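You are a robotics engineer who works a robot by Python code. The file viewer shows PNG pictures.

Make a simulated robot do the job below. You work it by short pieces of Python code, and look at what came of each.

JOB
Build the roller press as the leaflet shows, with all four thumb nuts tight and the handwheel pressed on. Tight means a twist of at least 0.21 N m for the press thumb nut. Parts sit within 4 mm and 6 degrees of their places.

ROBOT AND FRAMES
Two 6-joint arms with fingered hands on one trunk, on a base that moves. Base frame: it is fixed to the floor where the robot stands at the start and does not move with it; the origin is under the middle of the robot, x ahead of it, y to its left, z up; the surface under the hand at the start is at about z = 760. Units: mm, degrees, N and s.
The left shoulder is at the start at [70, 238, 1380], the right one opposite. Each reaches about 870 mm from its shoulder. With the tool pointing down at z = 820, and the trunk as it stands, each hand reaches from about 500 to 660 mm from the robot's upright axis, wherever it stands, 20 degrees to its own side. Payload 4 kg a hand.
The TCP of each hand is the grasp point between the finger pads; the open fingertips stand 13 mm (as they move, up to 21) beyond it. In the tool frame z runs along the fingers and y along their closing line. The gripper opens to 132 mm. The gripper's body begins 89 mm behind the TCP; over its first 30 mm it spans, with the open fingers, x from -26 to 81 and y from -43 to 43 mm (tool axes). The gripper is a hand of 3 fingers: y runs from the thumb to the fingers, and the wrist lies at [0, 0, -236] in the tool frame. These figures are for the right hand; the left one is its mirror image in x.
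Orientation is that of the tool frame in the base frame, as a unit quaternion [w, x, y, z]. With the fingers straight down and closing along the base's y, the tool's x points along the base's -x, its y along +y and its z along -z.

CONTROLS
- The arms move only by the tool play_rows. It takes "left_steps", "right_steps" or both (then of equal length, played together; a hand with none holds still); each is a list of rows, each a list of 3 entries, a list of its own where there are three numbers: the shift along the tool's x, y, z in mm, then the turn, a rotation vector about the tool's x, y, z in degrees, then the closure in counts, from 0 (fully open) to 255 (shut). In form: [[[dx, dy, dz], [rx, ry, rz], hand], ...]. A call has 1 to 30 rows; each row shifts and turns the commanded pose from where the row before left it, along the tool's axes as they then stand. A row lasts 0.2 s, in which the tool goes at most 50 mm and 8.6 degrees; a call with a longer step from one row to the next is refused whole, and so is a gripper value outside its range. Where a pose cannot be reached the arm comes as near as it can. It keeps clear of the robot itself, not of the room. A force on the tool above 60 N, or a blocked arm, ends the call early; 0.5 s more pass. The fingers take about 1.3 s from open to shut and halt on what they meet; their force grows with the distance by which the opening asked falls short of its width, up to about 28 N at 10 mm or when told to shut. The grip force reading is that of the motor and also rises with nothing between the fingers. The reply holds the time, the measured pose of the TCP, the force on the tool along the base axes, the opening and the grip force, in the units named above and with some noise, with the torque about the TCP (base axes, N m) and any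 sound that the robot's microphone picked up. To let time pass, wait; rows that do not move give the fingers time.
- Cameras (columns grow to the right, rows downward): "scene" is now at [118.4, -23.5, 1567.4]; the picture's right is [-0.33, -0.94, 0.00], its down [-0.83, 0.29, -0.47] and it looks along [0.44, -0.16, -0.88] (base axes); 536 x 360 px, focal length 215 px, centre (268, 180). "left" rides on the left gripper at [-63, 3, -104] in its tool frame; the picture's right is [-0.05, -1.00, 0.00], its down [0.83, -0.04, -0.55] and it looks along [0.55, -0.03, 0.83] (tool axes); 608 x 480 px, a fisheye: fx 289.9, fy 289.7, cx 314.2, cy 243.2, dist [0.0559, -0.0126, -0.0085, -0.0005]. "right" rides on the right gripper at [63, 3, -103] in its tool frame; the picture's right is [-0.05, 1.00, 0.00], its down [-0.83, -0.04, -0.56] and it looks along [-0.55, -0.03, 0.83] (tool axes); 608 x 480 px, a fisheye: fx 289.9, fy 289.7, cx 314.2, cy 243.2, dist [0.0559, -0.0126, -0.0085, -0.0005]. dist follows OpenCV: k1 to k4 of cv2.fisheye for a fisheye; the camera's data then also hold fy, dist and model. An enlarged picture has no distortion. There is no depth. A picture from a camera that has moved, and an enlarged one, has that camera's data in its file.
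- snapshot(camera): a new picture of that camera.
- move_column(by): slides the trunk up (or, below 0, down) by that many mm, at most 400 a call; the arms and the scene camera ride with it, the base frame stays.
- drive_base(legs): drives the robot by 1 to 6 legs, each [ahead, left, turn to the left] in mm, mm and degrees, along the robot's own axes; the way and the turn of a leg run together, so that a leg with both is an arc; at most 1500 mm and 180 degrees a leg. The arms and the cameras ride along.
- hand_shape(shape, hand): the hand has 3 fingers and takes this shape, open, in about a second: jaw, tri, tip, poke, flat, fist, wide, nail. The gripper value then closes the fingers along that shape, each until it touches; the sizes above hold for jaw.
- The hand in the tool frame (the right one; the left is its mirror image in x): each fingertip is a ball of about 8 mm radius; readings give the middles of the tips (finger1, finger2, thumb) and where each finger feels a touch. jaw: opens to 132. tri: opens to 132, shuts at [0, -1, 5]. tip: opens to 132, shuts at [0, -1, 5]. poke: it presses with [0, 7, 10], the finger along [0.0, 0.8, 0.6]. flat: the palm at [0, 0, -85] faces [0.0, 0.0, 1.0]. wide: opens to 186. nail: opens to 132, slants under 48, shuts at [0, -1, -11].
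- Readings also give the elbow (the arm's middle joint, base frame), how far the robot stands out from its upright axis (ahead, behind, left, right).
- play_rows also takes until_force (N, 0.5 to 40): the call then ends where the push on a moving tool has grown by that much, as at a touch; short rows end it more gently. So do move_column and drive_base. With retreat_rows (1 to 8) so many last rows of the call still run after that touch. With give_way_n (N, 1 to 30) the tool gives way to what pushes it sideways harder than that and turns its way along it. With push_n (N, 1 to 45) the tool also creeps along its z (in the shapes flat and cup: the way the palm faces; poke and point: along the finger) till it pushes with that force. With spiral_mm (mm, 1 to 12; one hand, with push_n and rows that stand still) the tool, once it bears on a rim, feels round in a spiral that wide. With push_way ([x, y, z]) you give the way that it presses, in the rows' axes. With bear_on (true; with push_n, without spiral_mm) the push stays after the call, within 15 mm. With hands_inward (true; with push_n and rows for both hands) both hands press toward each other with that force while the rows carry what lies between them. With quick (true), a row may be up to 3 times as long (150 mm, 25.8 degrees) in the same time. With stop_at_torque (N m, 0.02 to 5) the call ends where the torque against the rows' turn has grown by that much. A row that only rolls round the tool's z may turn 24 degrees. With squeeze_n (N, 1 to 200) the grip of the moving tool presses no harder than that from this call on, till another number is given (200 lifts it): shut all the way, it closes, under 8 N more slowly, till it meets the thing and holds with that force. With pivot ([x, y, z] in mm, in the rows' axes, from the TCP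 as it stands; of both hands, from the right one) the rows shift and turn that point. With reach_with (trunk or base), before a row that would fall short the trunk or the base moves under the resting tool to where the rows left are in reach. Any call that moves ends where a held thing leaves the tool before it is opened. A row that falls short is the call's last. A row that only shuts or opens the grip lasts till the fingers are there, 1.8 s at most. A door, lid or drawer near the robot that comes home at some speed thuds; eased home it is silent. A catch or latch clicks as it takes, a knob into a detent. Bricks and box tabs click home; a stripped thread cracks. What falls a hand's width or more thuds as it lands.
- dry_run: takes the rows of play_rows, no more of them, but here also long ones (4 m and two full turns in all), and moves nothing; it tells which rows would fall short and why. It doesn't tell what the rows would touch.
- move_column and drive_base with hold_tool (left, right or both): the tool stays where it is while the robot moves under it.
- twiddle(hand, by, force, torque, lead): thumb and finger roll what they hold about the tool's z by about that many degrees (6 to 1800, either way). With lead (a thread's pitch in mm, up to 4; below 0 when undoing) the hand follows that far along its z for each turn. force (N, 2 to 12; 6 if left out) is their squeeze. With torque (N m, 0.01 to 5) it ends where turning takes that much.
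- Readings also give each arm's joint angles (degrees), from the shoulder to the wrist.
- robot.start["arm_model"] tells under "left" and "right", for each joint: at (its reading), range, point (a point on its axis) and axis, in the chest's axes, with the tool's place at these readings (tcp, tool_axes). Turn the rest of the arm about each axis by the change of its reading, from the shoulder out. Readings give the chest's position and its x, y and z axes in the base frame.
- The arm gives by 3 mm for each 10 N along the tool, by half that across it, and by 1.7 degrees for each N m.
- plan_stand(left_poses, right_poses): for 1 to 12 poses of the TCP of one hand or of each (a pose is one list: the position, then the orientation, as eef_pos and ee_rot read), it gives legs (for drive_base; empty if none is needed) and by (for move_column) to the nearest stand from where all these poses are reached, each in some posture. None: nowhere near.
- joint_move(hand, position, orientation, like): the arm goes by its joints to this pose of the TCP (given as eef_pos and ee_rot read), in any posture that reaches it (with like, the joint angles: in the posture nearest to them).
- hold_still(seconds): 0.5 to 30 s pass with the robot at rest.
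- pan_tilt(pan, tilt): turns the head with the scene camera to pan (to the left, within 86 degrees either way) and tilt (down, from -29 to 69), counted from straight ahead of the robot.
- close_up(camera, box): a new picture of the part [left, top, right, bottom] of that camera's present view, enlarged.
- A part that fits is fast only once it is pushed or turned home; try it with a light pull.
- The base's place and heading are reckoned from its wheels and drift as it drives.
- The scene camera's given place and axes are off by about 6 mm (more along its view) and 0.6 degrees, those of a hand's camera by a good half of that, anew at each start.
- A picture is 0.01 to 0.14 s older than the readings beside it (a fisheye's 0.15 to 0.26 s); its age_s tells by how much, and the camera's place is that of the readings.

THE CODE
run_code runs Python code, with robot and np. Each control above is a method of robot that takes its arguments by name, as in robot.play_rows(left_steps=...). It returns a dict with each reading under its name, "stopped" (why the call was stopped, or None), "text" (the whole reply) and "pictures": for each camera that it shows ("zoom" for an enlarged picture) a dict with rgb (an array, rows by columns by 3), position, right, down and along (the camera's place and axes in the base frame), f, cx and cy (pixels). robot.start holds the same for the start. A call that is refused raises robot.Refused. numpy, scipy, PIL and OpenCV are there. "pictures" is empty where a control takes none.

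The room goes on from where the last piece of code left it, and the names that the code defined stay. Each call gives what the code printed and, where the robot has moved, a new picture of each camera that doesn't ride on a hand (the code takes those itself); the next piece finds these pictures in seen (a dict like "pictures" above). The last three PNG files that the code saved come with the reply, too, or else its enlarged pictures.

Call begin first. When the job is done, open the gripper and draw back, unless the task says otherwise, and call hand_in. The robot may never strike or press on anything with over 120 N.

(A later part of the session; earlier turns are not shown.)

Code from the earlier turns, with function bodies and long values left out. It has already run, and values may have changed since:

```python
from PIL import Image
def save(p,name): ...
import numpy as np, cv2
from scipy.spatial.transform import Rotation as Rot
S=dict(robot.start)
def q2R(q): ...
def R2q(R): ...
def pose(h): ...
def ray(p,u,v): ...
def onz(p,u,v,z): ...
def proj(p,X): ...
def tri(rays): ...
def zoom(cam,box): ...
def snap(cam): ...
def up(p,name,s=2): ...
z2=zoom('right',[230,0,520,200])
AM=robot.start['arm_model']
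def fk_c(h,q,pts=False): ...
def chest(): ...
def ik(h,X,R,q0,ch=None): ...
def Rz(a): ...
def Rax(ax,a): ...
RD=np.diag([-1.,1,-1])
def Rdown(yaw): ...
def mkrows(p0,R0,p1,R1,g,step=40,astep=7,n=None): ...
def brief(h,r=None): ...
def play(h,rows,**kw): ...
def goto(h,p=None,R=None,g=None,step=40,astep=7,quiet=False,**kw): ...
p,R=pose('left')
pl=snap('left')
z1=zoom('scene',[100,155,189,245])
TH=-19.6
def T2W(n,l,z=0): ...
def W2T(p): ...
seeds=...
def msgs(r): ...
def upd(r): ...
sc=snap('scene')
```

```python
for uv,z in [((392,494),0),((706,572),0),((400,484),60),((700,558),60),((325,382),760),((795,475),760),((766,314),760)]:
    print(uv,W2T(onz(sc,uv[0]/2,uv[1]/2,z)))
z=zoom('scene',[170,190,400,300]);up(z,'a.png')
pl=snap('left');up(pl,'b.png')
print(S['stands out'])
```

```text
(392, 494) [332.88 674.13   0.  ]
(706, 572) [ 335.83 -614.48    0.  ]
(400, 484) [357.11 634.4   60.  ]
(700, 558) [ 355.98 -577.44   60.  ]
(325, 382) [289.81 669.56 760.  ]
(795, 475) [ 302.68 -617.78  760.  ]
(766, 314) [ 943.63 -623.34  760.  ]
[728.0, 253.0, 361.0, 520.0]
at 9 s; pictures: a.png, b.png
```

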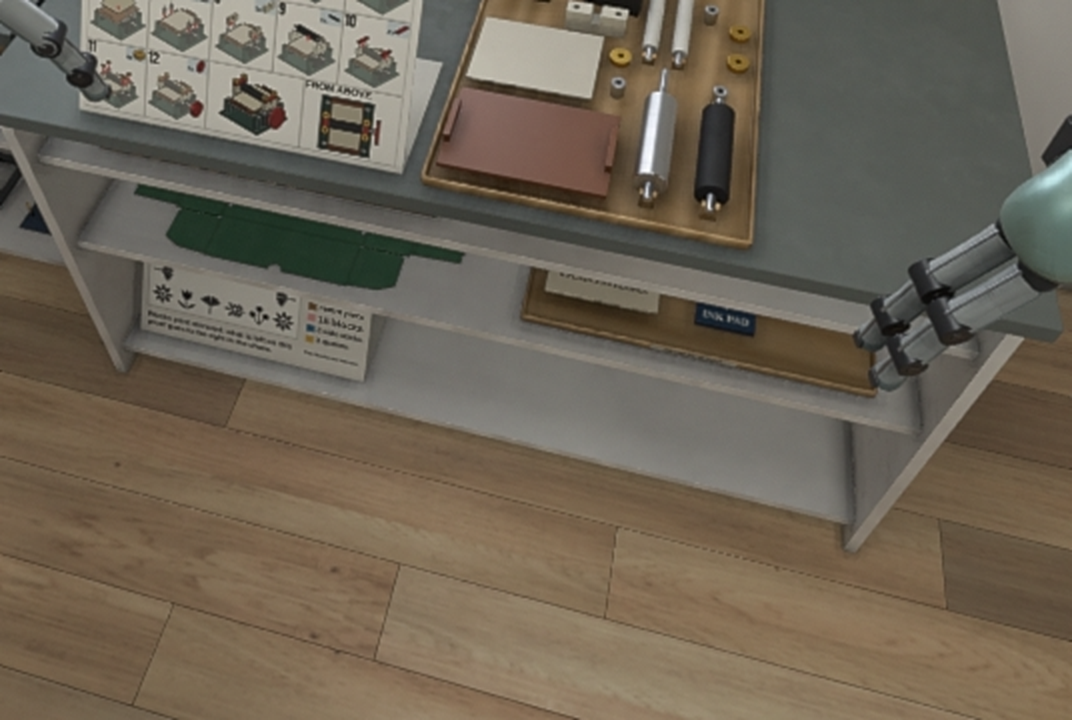

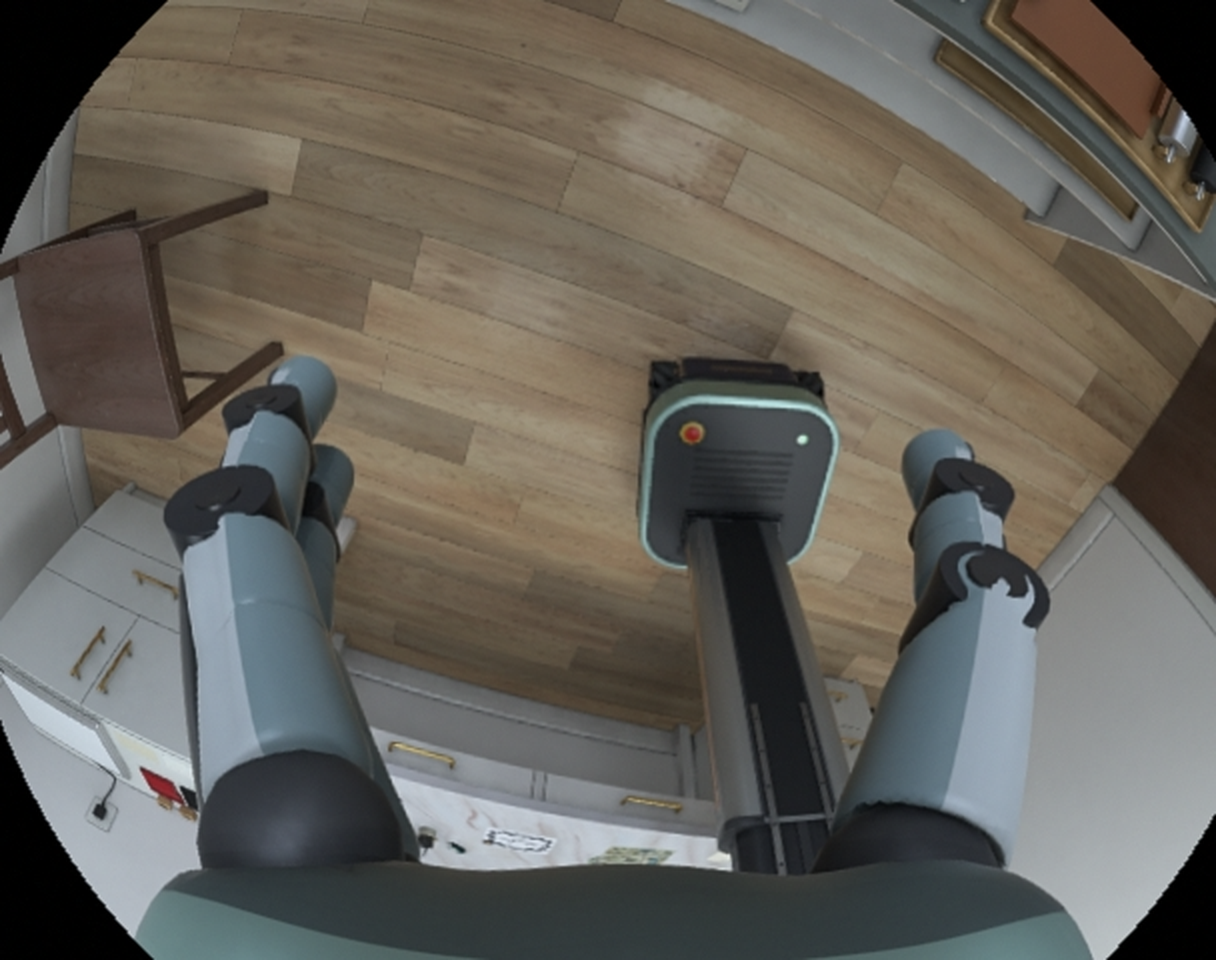

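```python
print('bed',[W2T(onz(z2,u/2,v/2,772)) for u,v in [(549,484),(978,650),(800,938),(434,822)]])
print('felt',[W2T(onz(z2,u/2,v/2,768)) for u,v in [(487,900),(765,982),(657,1162),(411,1098)]])
print('steel',[W2T(onz(z2,u/2,v/2,785)) for u,v in [(434,455),(413,535),(323,865),(294,978),(335,690),(410,705)]])
print('black',[W2T(onz(z2,u/2,v/2,785)) for u,v in [(254,383),(240,470),(180,825),(172,873)]])
print('base',[onz(pl,u/2,v/2,z)-np.array([-541.5,2.7,0]) for u,v,z in [(650,362,30),(822,373,30),(735,382,250),(640,480,250),(838,460,250),(740,360,60),(735,518,300)]])
```

```text
bed [array([ 330.85, -125.85,  772.  ]), array([326.17,  81.05, 772.  ]), array([455.6 ,  83.11, 772.  ]), array([ 459.18, -123.88,  772.  ])]
felt [array([485.89, -82.81, 768.  ]), array([481.78,  82.06, 768.  ]), array([600.55,  85.33, 768.  ]), array([603.25, -79.9 , 768.  ])]
steel [array([ 338.82, -174.5 ,  785.  ]), array([ 363.23, -173.71,  785.  ]), array([ 491.34, -171.17,  785.  ]), array([ 548.65, -169.11,  785.  ]), array([ 421.7 , -187.66,  785.  ]), array([ 417.49, -154.14,  785.  ])]
black [array([ 339.69, -245.97,  785.  ]), array([ 364.38, -245.09,  785.  ]), array([ 493.87, -241.77,  785.  ]), array([ 516.  , -241.14,  785.  ])]
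base [array([210.84, 206.53,  30.  ]), array([ 211.61, -209.94,   30.  ]), array([265.21,  49.15, 250.  ]), array([ 26.18, 222.88, 250.  ]), array([  99.19, -206.26,  250.  ]), array([240.15,   3.16,  60.  ]), array([-29.51,  14.3 , 300.  ])]
at 9 s; pictures: none, as the robot has not moved
```

```python
def axes0(h):
    m=AM[h]; R=np.eye(3); t=np.zeros(3); P=[];A=[]
    for i in range(7):
        p=np.array(m['point'][i]); a=np.array(m['axis'][i])
        P.append(R@p+t);A.append(R@a)
        if np.linalg.norm(a)<.5: continue
        Ri=Rot.from_rotvec(a/np.linalg.norm(a)*np.radians(-m['at'][i])).as_matrix()
        t=R@(p-Ri@p)+t; R=R@Ri
    return np.array(P),np.array(A),R@np.array(m['tcp'])+t,R@np.array(m['tool_axes']).T
Z={h:axes0(h) for h in AM}
for h in Z: print(h,*Z[h],sep='\n')
```

```text
left
[[  65.8   168.7     0.5 ]
 [  65.83  238.5     0.48]
 [  66.15  238.51  -95.7 ]
 [  96.75  238.33 -320.03]
 [  67.15  238.31 -421.07]
 [  67.82  238.13 -635.55]
 [  68.02  238.11 -690.55]]
[[ 0. -1.  0.]
 [ 1.  0.  0.]
 [ 0.  0.  0.]
 [ 0. -1.  0.]
 [-0.  0.  1.]
 [ 0. -1.  0.]
 [-0.  0.  1.]]
[  68.6   237.98 -871.85]
[[-0.  1.  0.]
 [ 1.  0. -0.]
 [-0.  0. -1.]]
right
[[  65.8  -167.      0.7 ]
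 [  65.77 -236.8     0.79]
 [  66.06 -236.81  -95.38]
 [  96.69 -236.97 -319.63]
 [  67.01 -237.09 -420.69]
 [  67.62 -237.27 -635.17]
 [  67.85 -237.34 -690.17]]
[[ 0. -1.  0.]
 [-1. -0. -0.]
 [ 0.  0.  0.]
 [-0. -1.  0.]
 [ 0. -0. -1.]
 [-0. -1.  0.]
 [ 0. -0. -1.]]
[  68.35 -237.47 -871.57]
[[ 0.  1.  0.]
 [ 1. -0. -0.]
 [-0.  0. -1.]]
at 9 s; pictures: none, as the robot has not moved
```

```python
from math import sin,cos,radians,degrees,atan2,acos,asin,hypot,pi
def rx(a): c,s=cos(a),sin(a);return np.array([[1,0,0],[0,c,-s],[0,s,c]])
def ry(a): c,s=cos(a),sin(a);return np.array([[c,0,s],[0,1,0],[-s,0,c]])
def rz(a): c,s=cos(a),sin(a);return np.array([[c,-s,0],[s,c,0],[0,0,1]])
R00=np.array([[0,1,0],[1,0,0],[0,0,-1.]])
RG=np.array(AM['right']['range'])
def wrap(a): return (a+180)%360-180
def aik(h,X,R,c,C):
    sg=-1 if h=='right' else 1
    Sh=np.array([65.8,sg*237.5,0.6]); Xc=C.T@(np.array(X,float)-c); Rc=C.T@R
    W=Xc-236.4*Rc[:,2]-Sh; D=np.linalg.norm(W)
    U=np.array([30.9,0,-320.4]);F=np.array([-29.1,0,-315.5]);L1=hypot(30.9,320.4);L2=hypot(29.1,315.5)
    ce=(D*D-L1*L1-L2*L2)/(2*L1*L2)
    if abs(ce)>1: return []
    e=acos(ce)+atan2(30.9,320.4)+atan2(29.1,315.5)
    w=U+ry(-e)@F
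    sr=-sg*W[1]/w[2]
    if abs(sr)>1: return []
    out=[]
    for br,r in(('dn',asin(sr)),('up',pi-asin(sr))):
        v=rx(sg*r)@w
        p=atan2(W[2],W[0])-atan2(v[2],v[0]); p=radians((degrees(p)+128)%360-128)
        R3=ry(-p)@rx(sg*r); E=R3@U; M=(R3@ry(-e)).T@Rc@R00.T
        b=acos(np.clip(M[2,2],-1,1));a=atan2(M[1,2],M[0,2]);g=atan2(M[2,1],-M[2,0])
        for fl,(A,B,G) in enumerate(((a,b,g),(a+pi,-b,g+pi))):
            q=np.array([degrees(p),degrees(r),0,degrees(e),wrap(sg*degrees(A)),-degrees(B),wrap(sg*degrees(G))])
            mg=np.minimum(q-RG[:,0],RG[:,1]-q); mg[2]=999; mg[3]=min(q[3]-22,144-q[3])
            out.append(dict(br=br+str(fl),q=q,m=float(mg.min()),j=int(mg.argmin()),S=C@Sh+c,E=C@(Sh+E)+c,W=C@(Sh+W)+c))
    return out
for h in('left','right'):
    p,R=pose(h);print(S[h+'_joint angles'],[(s['br'],s['q']) for s in aik(h,p,R,*chest()) if s['m']>-3])
EA=np.array([T2W(n,l,z) for l in np.linspace(111,527,22) for n,z in[(468,1025),(430,950),(490,930)]])
def segd(P,a,b):
    d=b-a;t=np.clip((P-a)@d/(d@d),0,1);return np.linalg.norm(P-a-np.outer(t,d),axis=1).min()
def clear(s): return min(segd(EA,s['S'],s['E']),segd(EA,s['E'],s['W']))-65
PC=np.array([738,26,0.]);PY=-34.4
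def P2W(u,v,z=0): return PC+Rz(PY)@np.array([v,-u,z])
def stand(n,l,hd,z): return T2W(n,l,z),Rz(TH+hd)
def best(X,R,st,br):
    b=(-99,-99,None)
    for s in aik('right',X,R,*st):
        if s['br'] in br and s['m']>b[0]: b=(s['m'],clear(s),s)
    return b
def ok(X,st,br,yaws=range(0,360,45)):
    bb=max((best(X,Rdown(y),st,br) for y in yaws),key=lambda b:b[0]);return bb
press=[P2W(u,v,z) for u in(-78,78) for v in(-28,28) for z in(810,980)]+[P2W(0,85,840),P2W(0,-85,840)]
tray=[T2W(n,l,z) for n,l in[(790,-230),(790,40),(560,-230),(540,0),(660,-100)] for z in(780,980)]
near=[T2W(n,l,z) for n,l in[(425,-245),(425,-172),(392,-20)] for z in(780,980)]
res=[]
for hd,n in[(0,95),(20,55),(45,40),(60,50),(75,75),(90,120)]:
  for l in range(-350,450,50):
    for z in range(1250,1500,40):
      st=stand(n,l,hd,z)
      for br in(['dn0'],['dn1'],['up0'],['up1']):
        Y=[PY,PY+180]
        a=[ok(X,st,br,Y) for X in press]
        m=min(x[0] for x in a);cl=min(x[1] for x in a)
        if m<0: continue
        t=min(ok(X,st,br,Y)[0] for X in tray);nr=min(ok(X,st,br,Y)[0] for X in near)
        res.append((hd,n,l,z,br[0],round(m),round(cl),round(t),round(nr)))
res.sort(key=lambda r:-min(r[5],r[6]/2,r[7]))
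for r in res[:25]:print(r)
```

```text
[52.1, 4.8, 0.0, 63.6, 3.2, -115.8, 87.6] [('dn0', array([  52.54,    4.74,    0.  ,   61.97,    3.08, -114.4 ,   87.36]))]
[-30.2, 140.5, 0.0, 126.9, -67.2, 36.5, 129.8] [('up0', array([-30.9 , 141.37,   0.  , 126.2 , 113.87, -35.69, -51.04])), ('up1', array([-30.9 , 141.37,   0.  , 126.2 , -66.13,  35.69, 128.96]))]
(45, 40, 200, 1370, 'dn0', 1, -17, -99, -99)
(45, 40, 250, 1370, 'dn0', 2, -13, -99, -99)
(45, 40, 300, 1410, 'dn0', 9, 13, -99, -99)
(45, 40, 300, 1410, 'dn1', 3, 13, -99, -99)
(60, 50, 50, 1330, 'dn0', 2, -33, -99, -99)
(60, 50, 100, 1370, 'dn0', 5, -8, -99, -99)
(60, 50, 100, 1370, 'dn1', 1, -8, -99, -99)
at 9 s; pictures: none, as the robot has not moved
```

```python
def rmap(dz):
    xs=np.arange(-500,750,12.5);ys=np.arange(-900,100,12.5)
    im=np.full((len(xs),len(ys),3),255,np.uint8)
    for i,x in enumerate(xs):
        for j,y in enumerate(ys):
            md=mu=-99
            for s in aik('right',[x,y,-dz],Rdown(0),np.zeros(3),np.eye(3)):
                q=s['q'];mg=np.minimum(q-RG[:,0],RG[:,1]-q);mg[2]=mg[6]=mg[4]=99;mg[3]=min(q[3]-22,144-q[3]);m=mg.min()
                if s['br'][0]=='d':md=max(md,m)
                else: mu=max(mu,m)
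            if md>2: im[i,j]=(120,160,255)
            if mu>2: im[i,j]=(255,140,120) if md<=2 else (120,220,120)
            if x%100==0 and y%100==0: im[i,j]=0
            if x==0 and y==0: im[i,j]=(255,0,255)
    im=cv2.resize(im[::-1,::-1].copy(),None,fx=4,fy=4,interpolation=cv2.INTER_NEAREST)
    cv2.putText(im,'dz %d'%dz,(5,18),0,.6,(0,0,0),2);return im
ims=[rmap(d) for d in(200,280,360,440,500,560,620,680)]
Image.fromarray(np.vstack([np.hstack(ims[:4]),np.hstack(ims[4:])])).save('a.png')
```

```text
at 9 s; pictures: a.png
```

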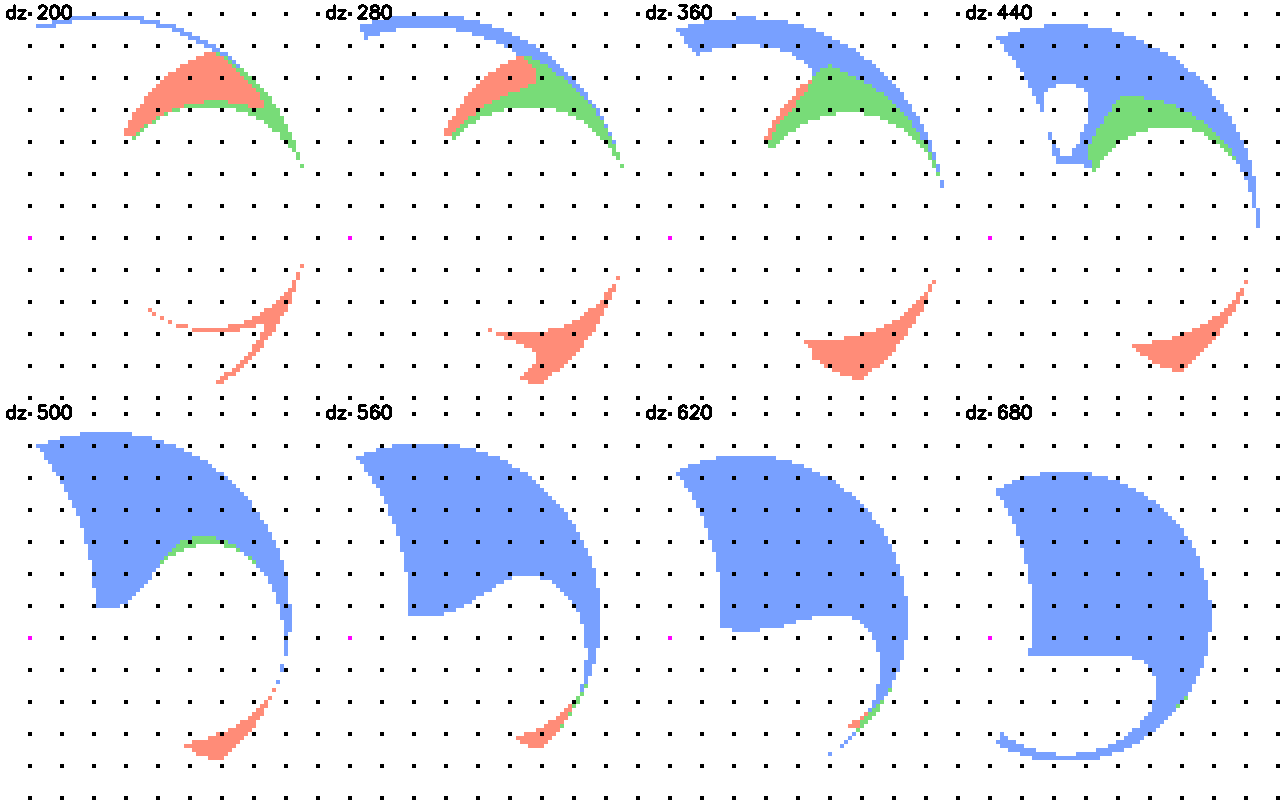

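```python
def qm(s):
    q=s['q'];mg=np.minimum(q-RG[:,0],RG[:,1]-q);mg[2]=mg[6]=mg[4]=99;mg[3]=min(q[3]-22,144-q[3]);return mg.min()
def score(X,n,l,hd,zs=(1330,1370,1410,1450,1490)):
    b=(-99,-99,0)
    for z in zs:
        for s in aik('right',X,Rdown(0),*stand(n,l,hd,z)):
            if s['br']=='dn0':
                m=qm(s)
                if m<b[0]: continue
                c=clear(s); v=min(m,c/2)
                if v>b[0]: b=(v,m,c,z)
    return b
press=[P2W(u,v,z) for u in(-78,78) for v in(-28,28) for z in(815,980)]+[P2W(0,85,840),P2W(0,-85,840)]
res=[]
for hd,n in[(0,95),(15,62),(30,45),(45,40),(60,50),(75,75),(90,120)]:
  for l in range(-250,550,50):
        m=min(score(X,n,l,hd)[0] for X in press)
        if m<0: continue
        t=min(score(X,n,l,hd)[0] for X in tray);nr=min(score(X,n,l,hd)[0] for X in near)
        res.append((hd,n,l,round(m),round(t),round(nr)))
for r in res:print(r)
```

```text
(15, 62, 450, 1, -99, -99)
(30, 45, 300, 12, -99, -99)
(30, 45, 350, 12, -99, -99)
(30, 45, 400, 15, -99, -99)
(30, 45, 450, 15, -99, -99)
(30, 45, 500, 14, -99, -99)
(45, 40, 200, 11, -99, -99)
(45, 40, 250, 17, -99, -99)
(45, 40, 300, 16, -99, -99)
(45, 40, 350, 22, -99, -99)
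(45, 40, 400, 23, -99, -99)
(60, 50, 50, 5, -99, -99)
(60, 50, 100, 12, -99, -99)
(60, 50, 150, 22, -99, -99)
(60, 50, 200, 24, -99, -99)
(75, 75, -50, 6, -99, -41)
(75, 75, 0, 21, -99, -41)
(75, 75, 50, 27, -99, -41)
(90, 120, -150, 5, -99, -31)
(90, 120, -100, 27, -99, -35)
at 9 s; pictures: none, as the robot has not moved
```

```python
def fkw(h,q):
    c,C=chest();x,r=fk_c(h,q);return C@x+c,C@r
def jmove(h,q=None,X=None,R=None):
    if X is None: X,R=fkw(h,q)
    r=upd(robot.joint_move(hand=h,position=[float(a) for a in X],orientation=R2q(R),like=[float(a) for a in q]));brief(h);print(S[h+'_joint angles']);return r
jmove('left',[-25,8,0,100,0,-30,90])
c,C=chest()
X=c+C@np.array([480,-280,-480.])
sol=aik('right',X,Rdown(0),c,C);print([(s['br'],s['q'],s['m']) for s in sol])
q=[s for s in sol if s['br']=='dn0'][0]['q']
jmove('right',q,X,Rdown(0))
print(S['stands out'])
```

```text
left t 13.0 pos [-112.6  292.3  914.2] yaw -3.7 z [0.706, 0.044, -0.707] F [0.2, -0.9, -0.5] T [0.02, 0.01, 0.01] w 132.2 gf 0.1 stop None
[-25.3, 8.3, 0.0, 100.7, 0.2, -30.4, 90.1]
[('dn0', array([  13.15,    7.28,    0.  ,   92.69,    7.35, -105.73,  -89.96]), 9.270996704400986), ('dn1', array([  13.15,    7.28,    0.  ,   92.69, -172.65,  105.73,   90.04]), -8.653890824417005), ('up0', array([-74.24, 172.72,   0.  ,  92.69, 171.15, -13.  , -88.69]), -25.71815998892808), ('up1', array([-74.24, 172.72,   0.  ,  92.69,  -8.85,  13.  ,  91.31]), -25.71815998892808)]
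right t 20.9 pos [ -61.5 -278.5 1007. ] yaw 0.1 z [-0.0, 0.002, -1.0] F [-0.4, -0.2, 0.4] T [-0.02, -0.01, 0.03] w 132.0 gf 0.1 stop None
[12.6, 7.4, 0.0, 93.4, 7.6, -105.9, -89.9]
[519.0, 253.0, 376.0, 366.0]
at 21 s; pictures: scene
```

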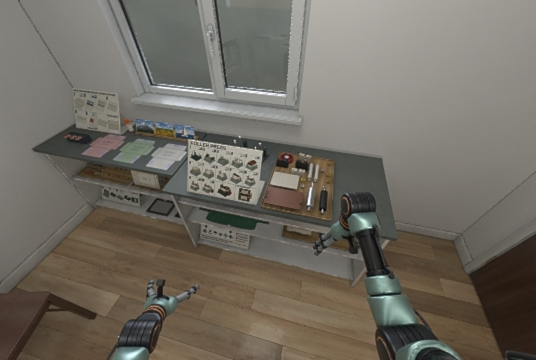

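```python
def drive_to(n,l,hd,**kw):
    x,y,h=S['robot x, y, heading'];T=T2W(n,l);d=Rz(-h)@(T-np.array([x,y,0]));dh=wrap(TH+hd-h)
    legs=[]
    if np.hypot(d[0],d[1])>1: legs.append([float(d[0]),float(d[1]),0.])
    if abs(dh)>.3: legs.append([0.,0.,float(dh)])
    if legs: upd(robot.drive_base(legs=legs,**kw))
    x,y,h=S['robot x, y, heading'];print('stand',W2T([x,y,0])[:2],round(h-TH,1),'t',S['t'],S['stopped'])
drive_to(-400,40,0)
Rh=Rz(TH)@ry(radians(-80))@Rz(180)@RD
print(Rh,pose('left')[1])
goto('left',T2W(200,320,1040),Rh)
pl=snap('left');up(pl,'a.png')
```

```text
stand [-400.07   33.96] -0.6 t 24.0 None
[[ 0.16 -0.34  0.93]
 [-0.06 -0.94 -0.33]
 [ 0.98 -0.   -0.17]] [[-0.62  0.4   0.68]
 [ 0.36  0.91 -0.2 ]
 [-0.69  0.12 -0.71]]
left t 30.5 pos [ 292.7  231.9 1041.7] yaw 160.7 z [0.929, -0.325, -0.176] F [-0.2, -0.2, -0.8] T [0.01, 0.01, 0.02] w 132.2 gf 0.1 stop None
at 30 s; pictures: scene, a.png
```

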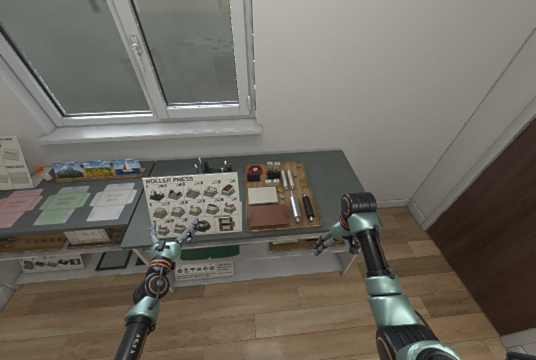

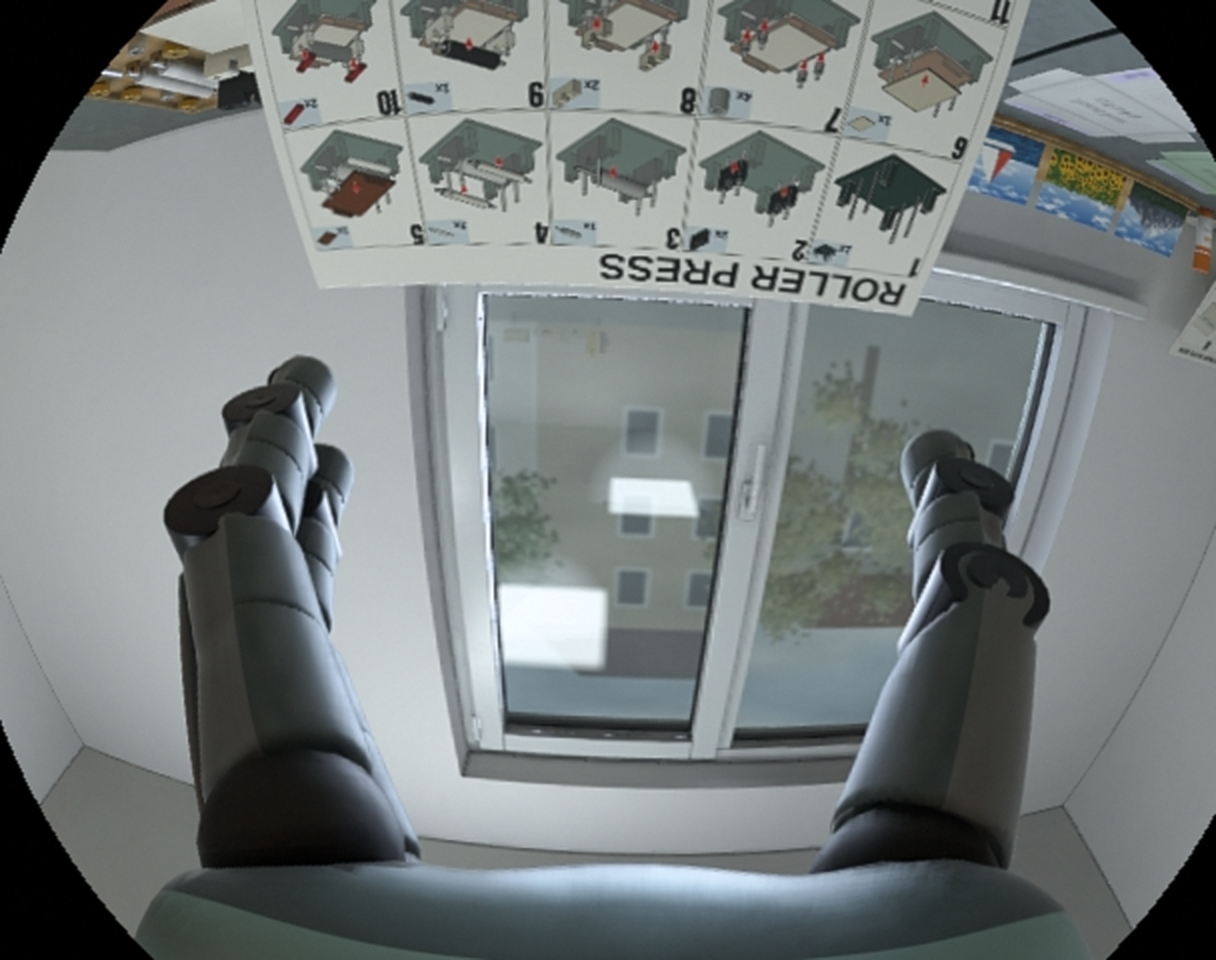

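```python
Rh=Rz(TH)@ry(radians(-85))@RD
p,R=pose('left')
goto('left',p,R@Rz(90 if S['left_joint angles'][6]<0 else -90),astep=8)
print(S['left_joint angles'])
goto('left',T2W(220,320,1010),Rh)
print(S['left_joint angles'])
pl=snap('left');up(pl,'a.png')
```

```text
left t 33.3 pos [ 292.2  233.8 1042.1] yaw -111.0 z [0.929, -0.326, -0.178] F [0.2, 0.2, 0.0] T [-0.01, 0.02, -0.01] w 132.2 gf 0.3 stop None
[-8.1, 7.1, 0.0, 87.9, -77.6, -0.5, 84.6]
  ! left hand out of reach, approached as far as the arm can: row 1 (row 1: the arm can't take that pose from this posture; short by 2.0 mm and 3.0 degrees)
left t 34.0 pos [ 294.   232.9 1042. ] yaw -91.2 z [0.926, -0.331, -0.18] F [-0.1, -0.1, -0.4] T [0.04, 0.0, 0.0] w 132.2 gf 0.0 stop None
[-7.9, 7.2, 0.0, 87.6, -76.0, -0.1, 86.8]
at 34 s; pictures: scene, a.png
```

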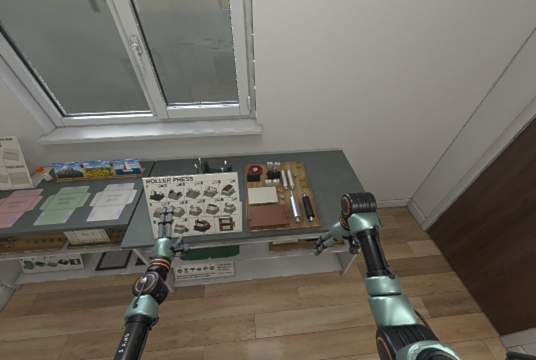

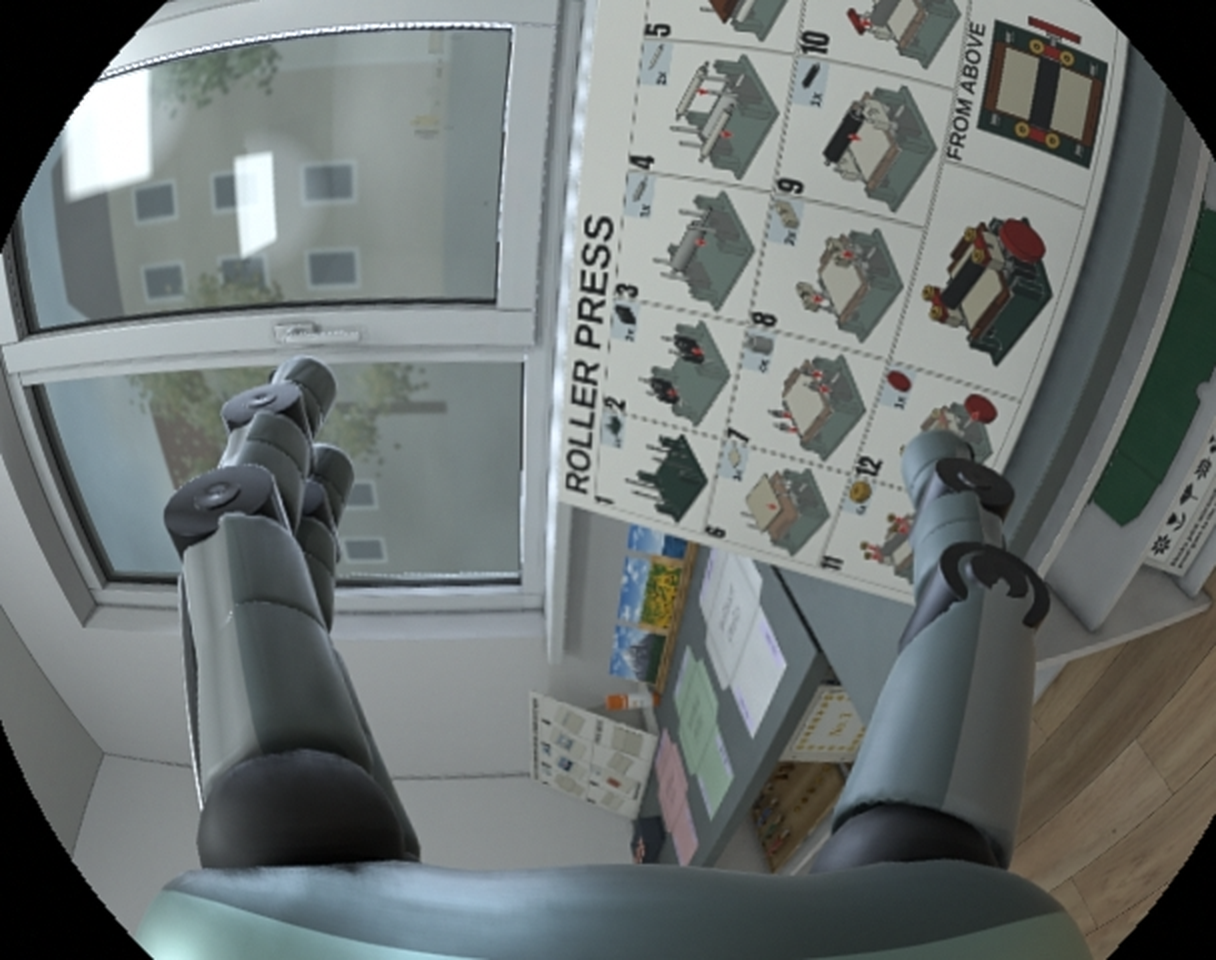

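```python
def zc(cam,u,v,hw):
    W,H=(536,360) if cam=='scene' else (608,480)
    return zoom(cam,[max(0,u-hw),max(0,v-hw),min(W,u+hw),min(H,v+hw)])
ims=[np.rot90(zc('left',u/2,v/2,hw)['rgb'],-1) for u,v,hw in [(1045,95,50),(985,290,52),(660,478,32),(680,375,38)]]
Image.fromarray(np.vstack([np.hstack(ims[:2]),np.hstack(ims[2:])])).save('a.png')
ims=[np.rot90(zc('left',u/2,v/2,hw)['rgb'],-1) for u,v,hw in [(700,250,42),(715,115,42),(850,285,42),(875,148,42)]]
Image.fromarray(np.vstack([np.hstack(ims[:2]),np.hstack(ims[2:])])).save('b.png')
```

```text
at 34 s; pictures: a.png, b.png
```

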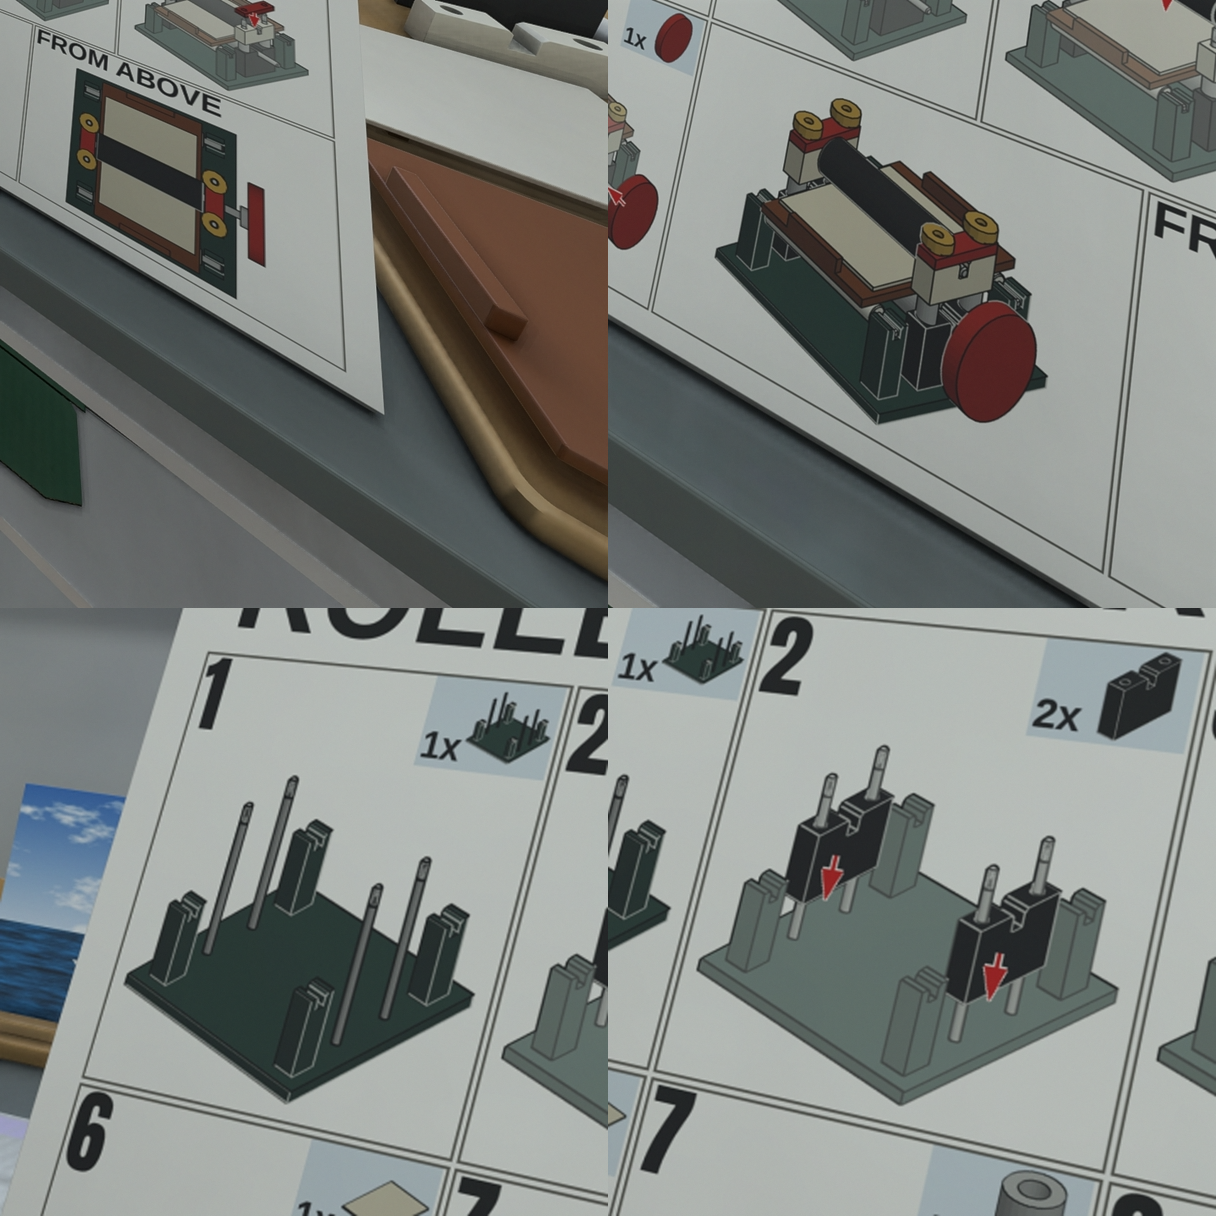

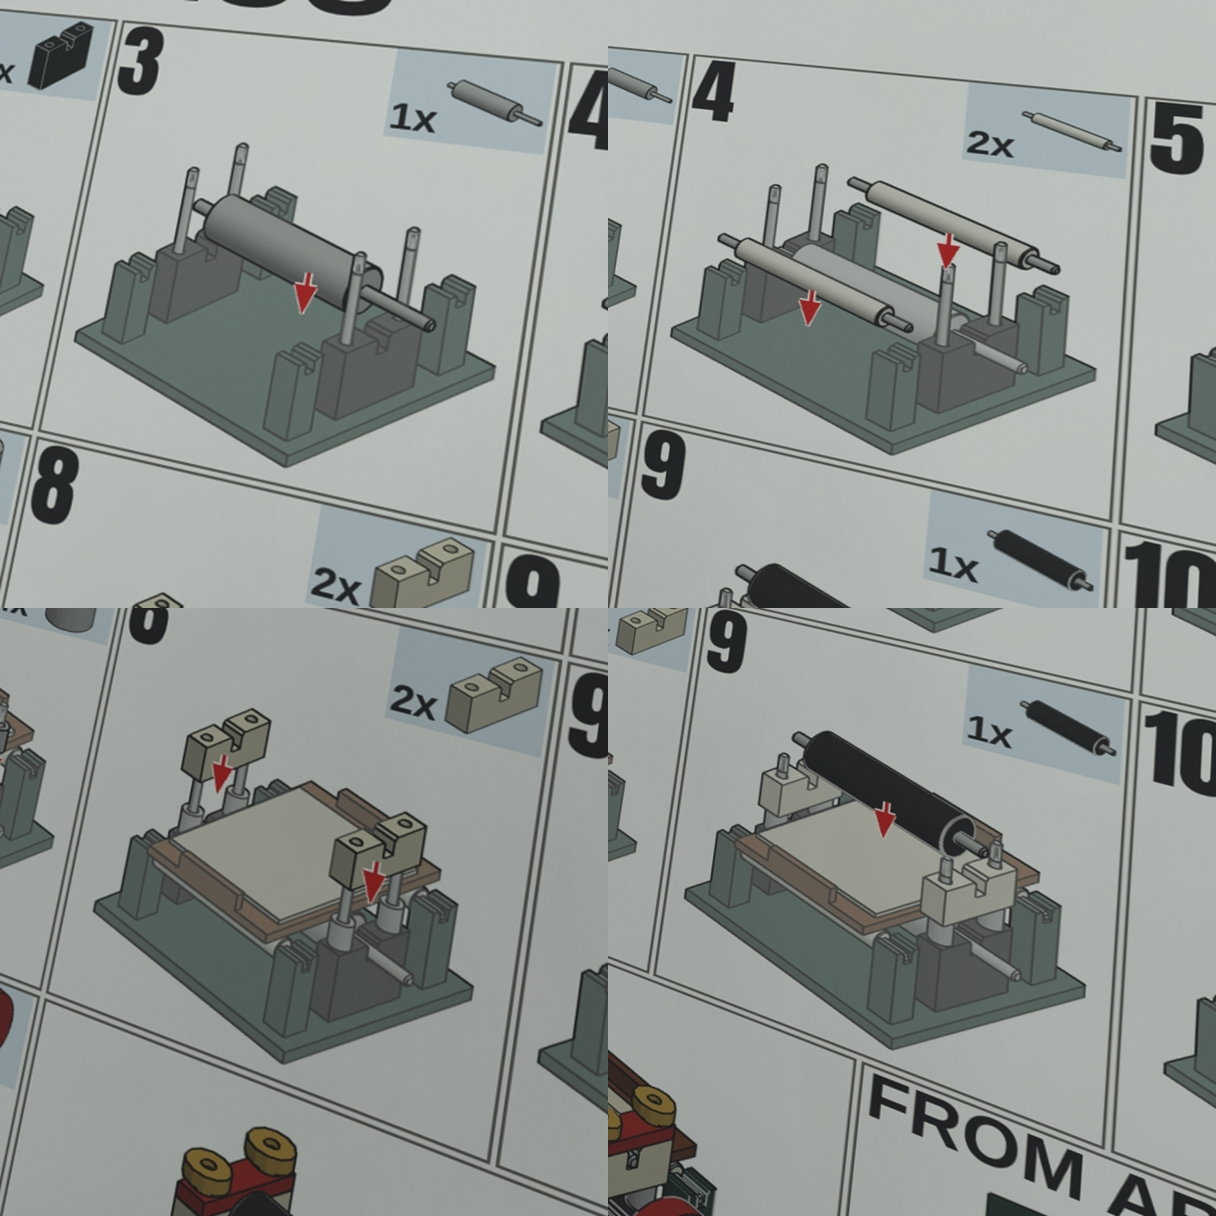

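```python
zz=zc('left',1040/2,90/2,44)
zz0=zc('left',1045/2,95/2,50)
def unrot(x,y): return (y,607-x)
pts=[proj(zz,np.array(zz0['position'])+ray(zz0,*unrot(*p))[1]*100) for p in [(77,68),(237,133),(237,297),(66,202)]]
Hm=cv2.getPerspectiveTransform(np.float32(pts),np.float32([[100,100],[900,100],[900,948],[100,948]]))
Image.fromarray(cv2.warpPerspective(zz['rgb'],Hm,(1200,1050),flags=cv2.INTER_CUBIC)).save('a.png')
print(pts)
```

```text
[array([ 51.63, 546.07]), array([118.62, 381.2 ]), array([287.58, 381.19]), array([189.68, 557.4 ])]
at 34 s; pictures: a.png
```

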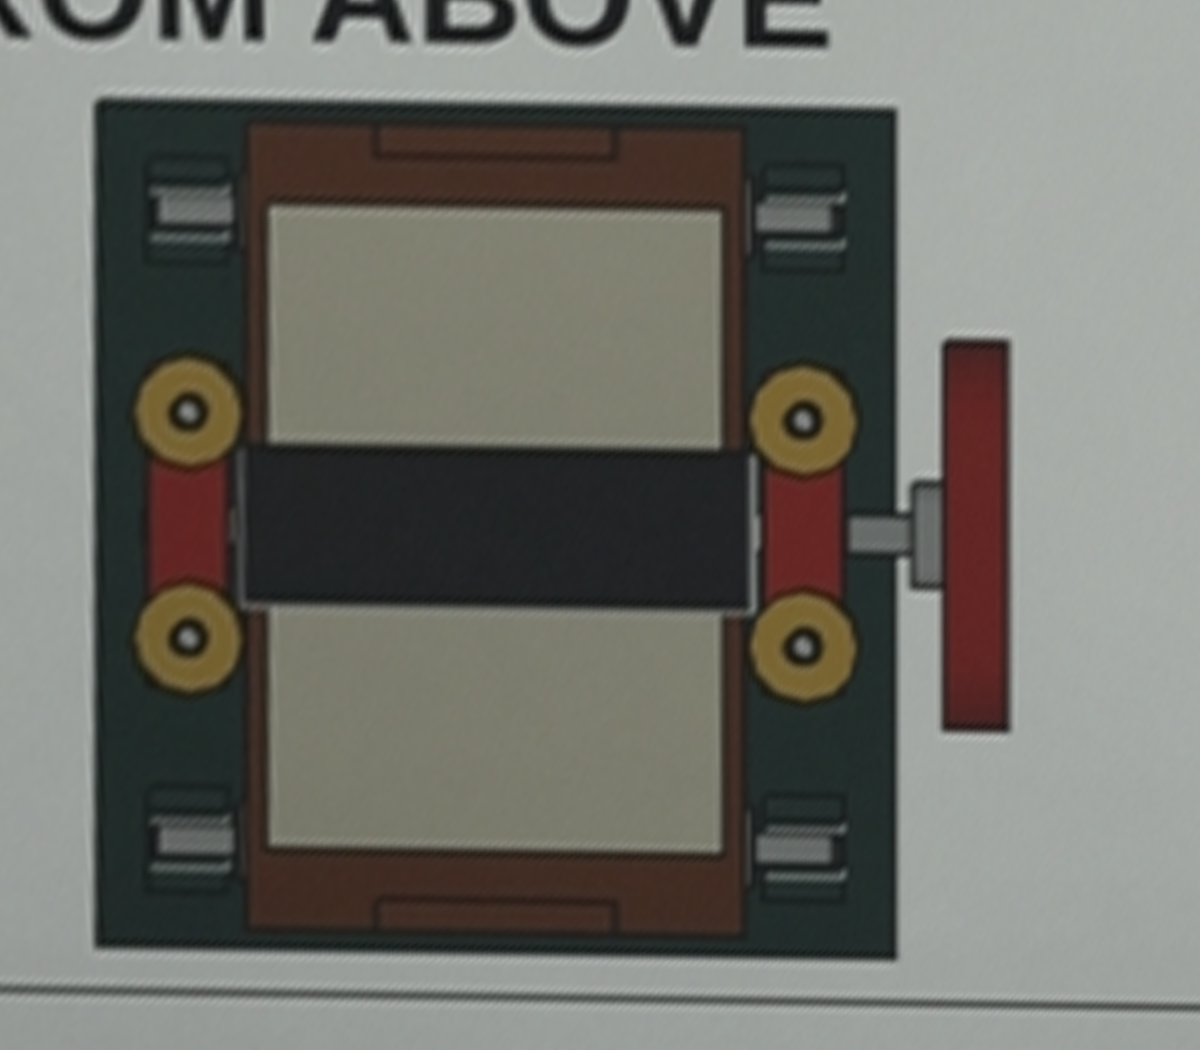

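```python
drive_to(-600,40,0)
jmove('left',[-25,8,0,100,0,-60,90])
drive_to(-450,-400,90)
drive_to(-60,-400,90)
upd(robot.pan_tilt(pan=-60,tilt=55))
pl=snap('left');up(pl,'a.png')
pr=snap('right');up(pr,'b.png')
brief('right')
```

```text
stand [-597.12   38.21] 0.1 t 36.5 None
left t 39.3 pos [-143.8  418.1  850. ] yaw -23.1 z [0.283, 0.017, -0.959] F [-0.8, -0.4, -0.4] T [-0.01, -0.03, 0.01] w 132.2 gf 0.1 stop None
[-25.2, 7.9, 0.0, 100.1, -0.3, -59.8, 89.9]
stand [-455.87 -390.34] 91.1 t 45.7 None
stand [ -61.44 -402.21] 89.9 t 48.8 None
right t 50.4 pos [ 234.1    2.7 1008.2] yaw 70.9 z [-0.004, 0.002, -1.0] F [0.3, -0.3, -0.1] T [-0.03, 0.01, 0.02] w 132.0 gf 0.1 stop None
at 50 s; pictures: scene, a.png, b.png
```

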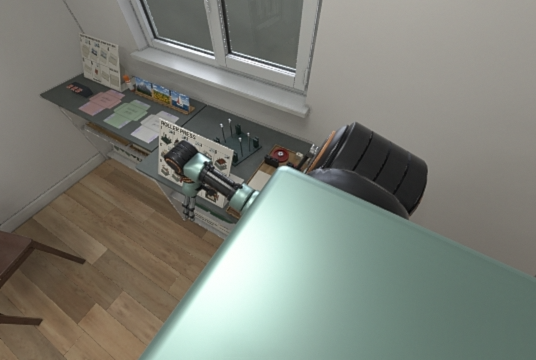

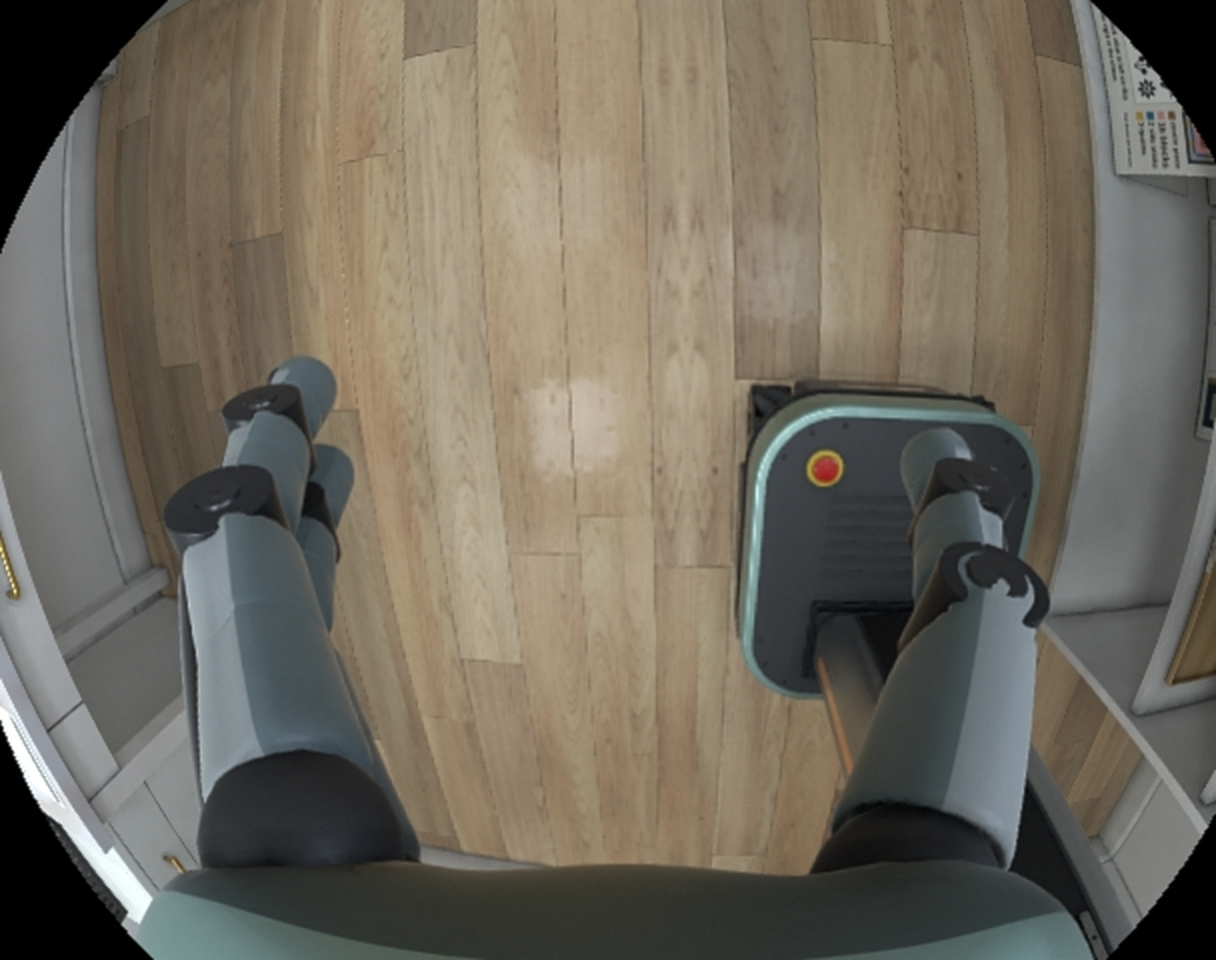

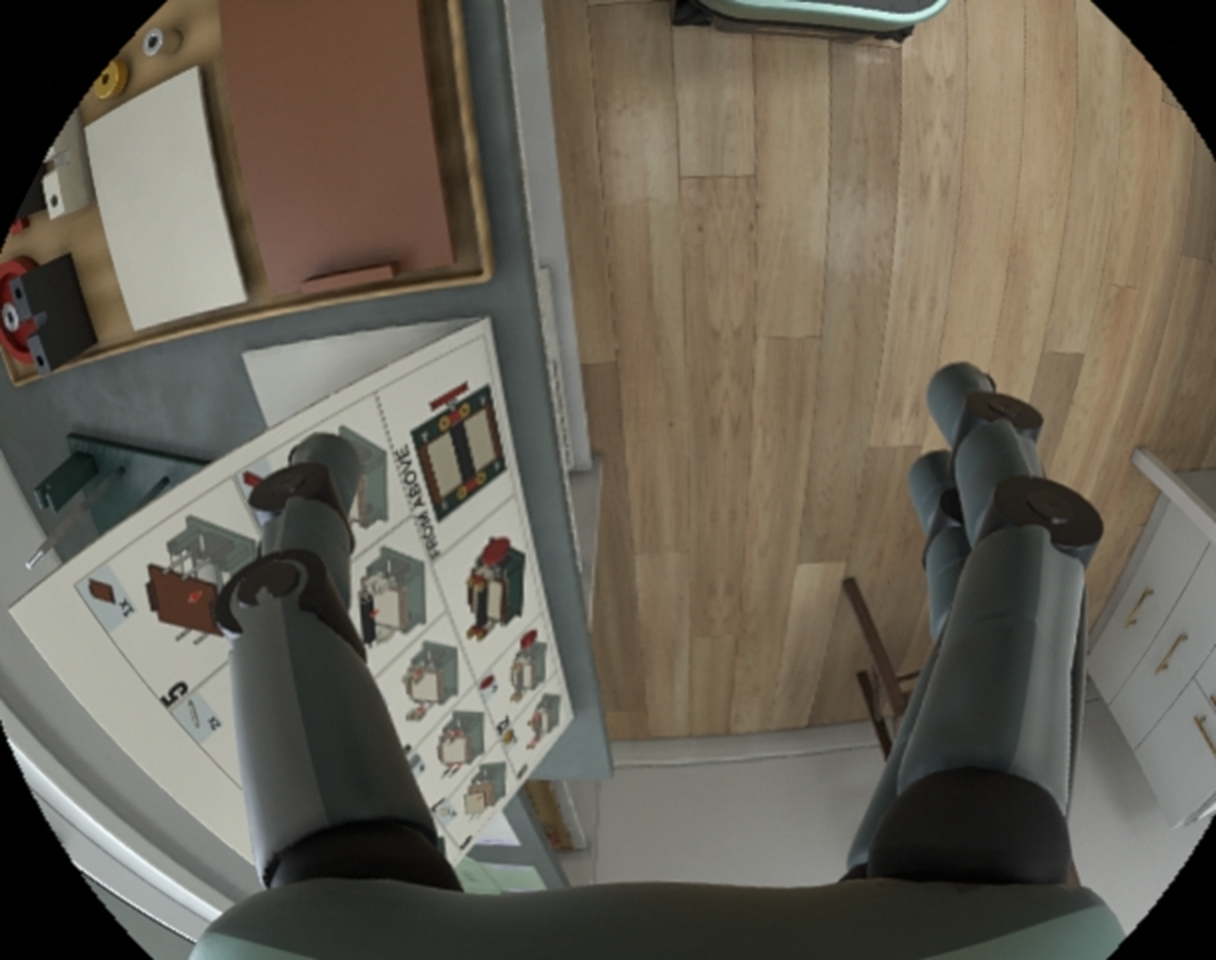

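```python
print('tray c',W2T(onz(pr,490/2,281/2,775)),W2T(onz(z2,1008/2,618/2,775)))
print('tray far',W2T(onz(pr,15/2,385/2,775)))
print('edge',W2T(onz(pr,505/2,10/2,760)),W2T(onz(pr,612/2,778/2,760)))
print('shelf',[W2T(onz(pl,u/2,v/2,z)) for u,v,z in[(1095,250,60),(1075,500,60),(1043,622,0),(1045,620,60),(1135,710,380)]])
print('base',[W2T(onz(pr,u/2,v/2,z)) for u,v,z in[(674,24,50),(905,38,50)]],[W2T(onz(pl,u/2,v/2,z)) for u,v,z in[(752,387,50),(993,402,50),(1040,470,280),(745,560,280)]])
```

```text
tray c [301.45  95.09 775.  ] [313.89  83.1  775.  ]
tray far [791.14 105.91 775.  ]
edge [280.52 -62.62 760.  ] [265.37 686.32 760.  ]
shelf [array([335.17,  90.22,  60.  ]), array([ 361.76, -354.09,   60.  ]), array([ 409.91, -647.03,   -0.  ]), array([ 366.35, -605.41,   60.  ]), array([ 363.89, -584.88,  380.  ])]
base [array([ 131.3 , -181.81,   50.  ]), array([-276.55, -190.05,   50.  ])] [array([-260.61, -184.44,   50.  ]), array([ 155.84, -188.8 ,   50.  ]), array([ 118.57, -239.19,  280.  ]), array([-279.06, -375.54,  280.  ])]
at 50 s; pictures: none, as the robot has not moved
```

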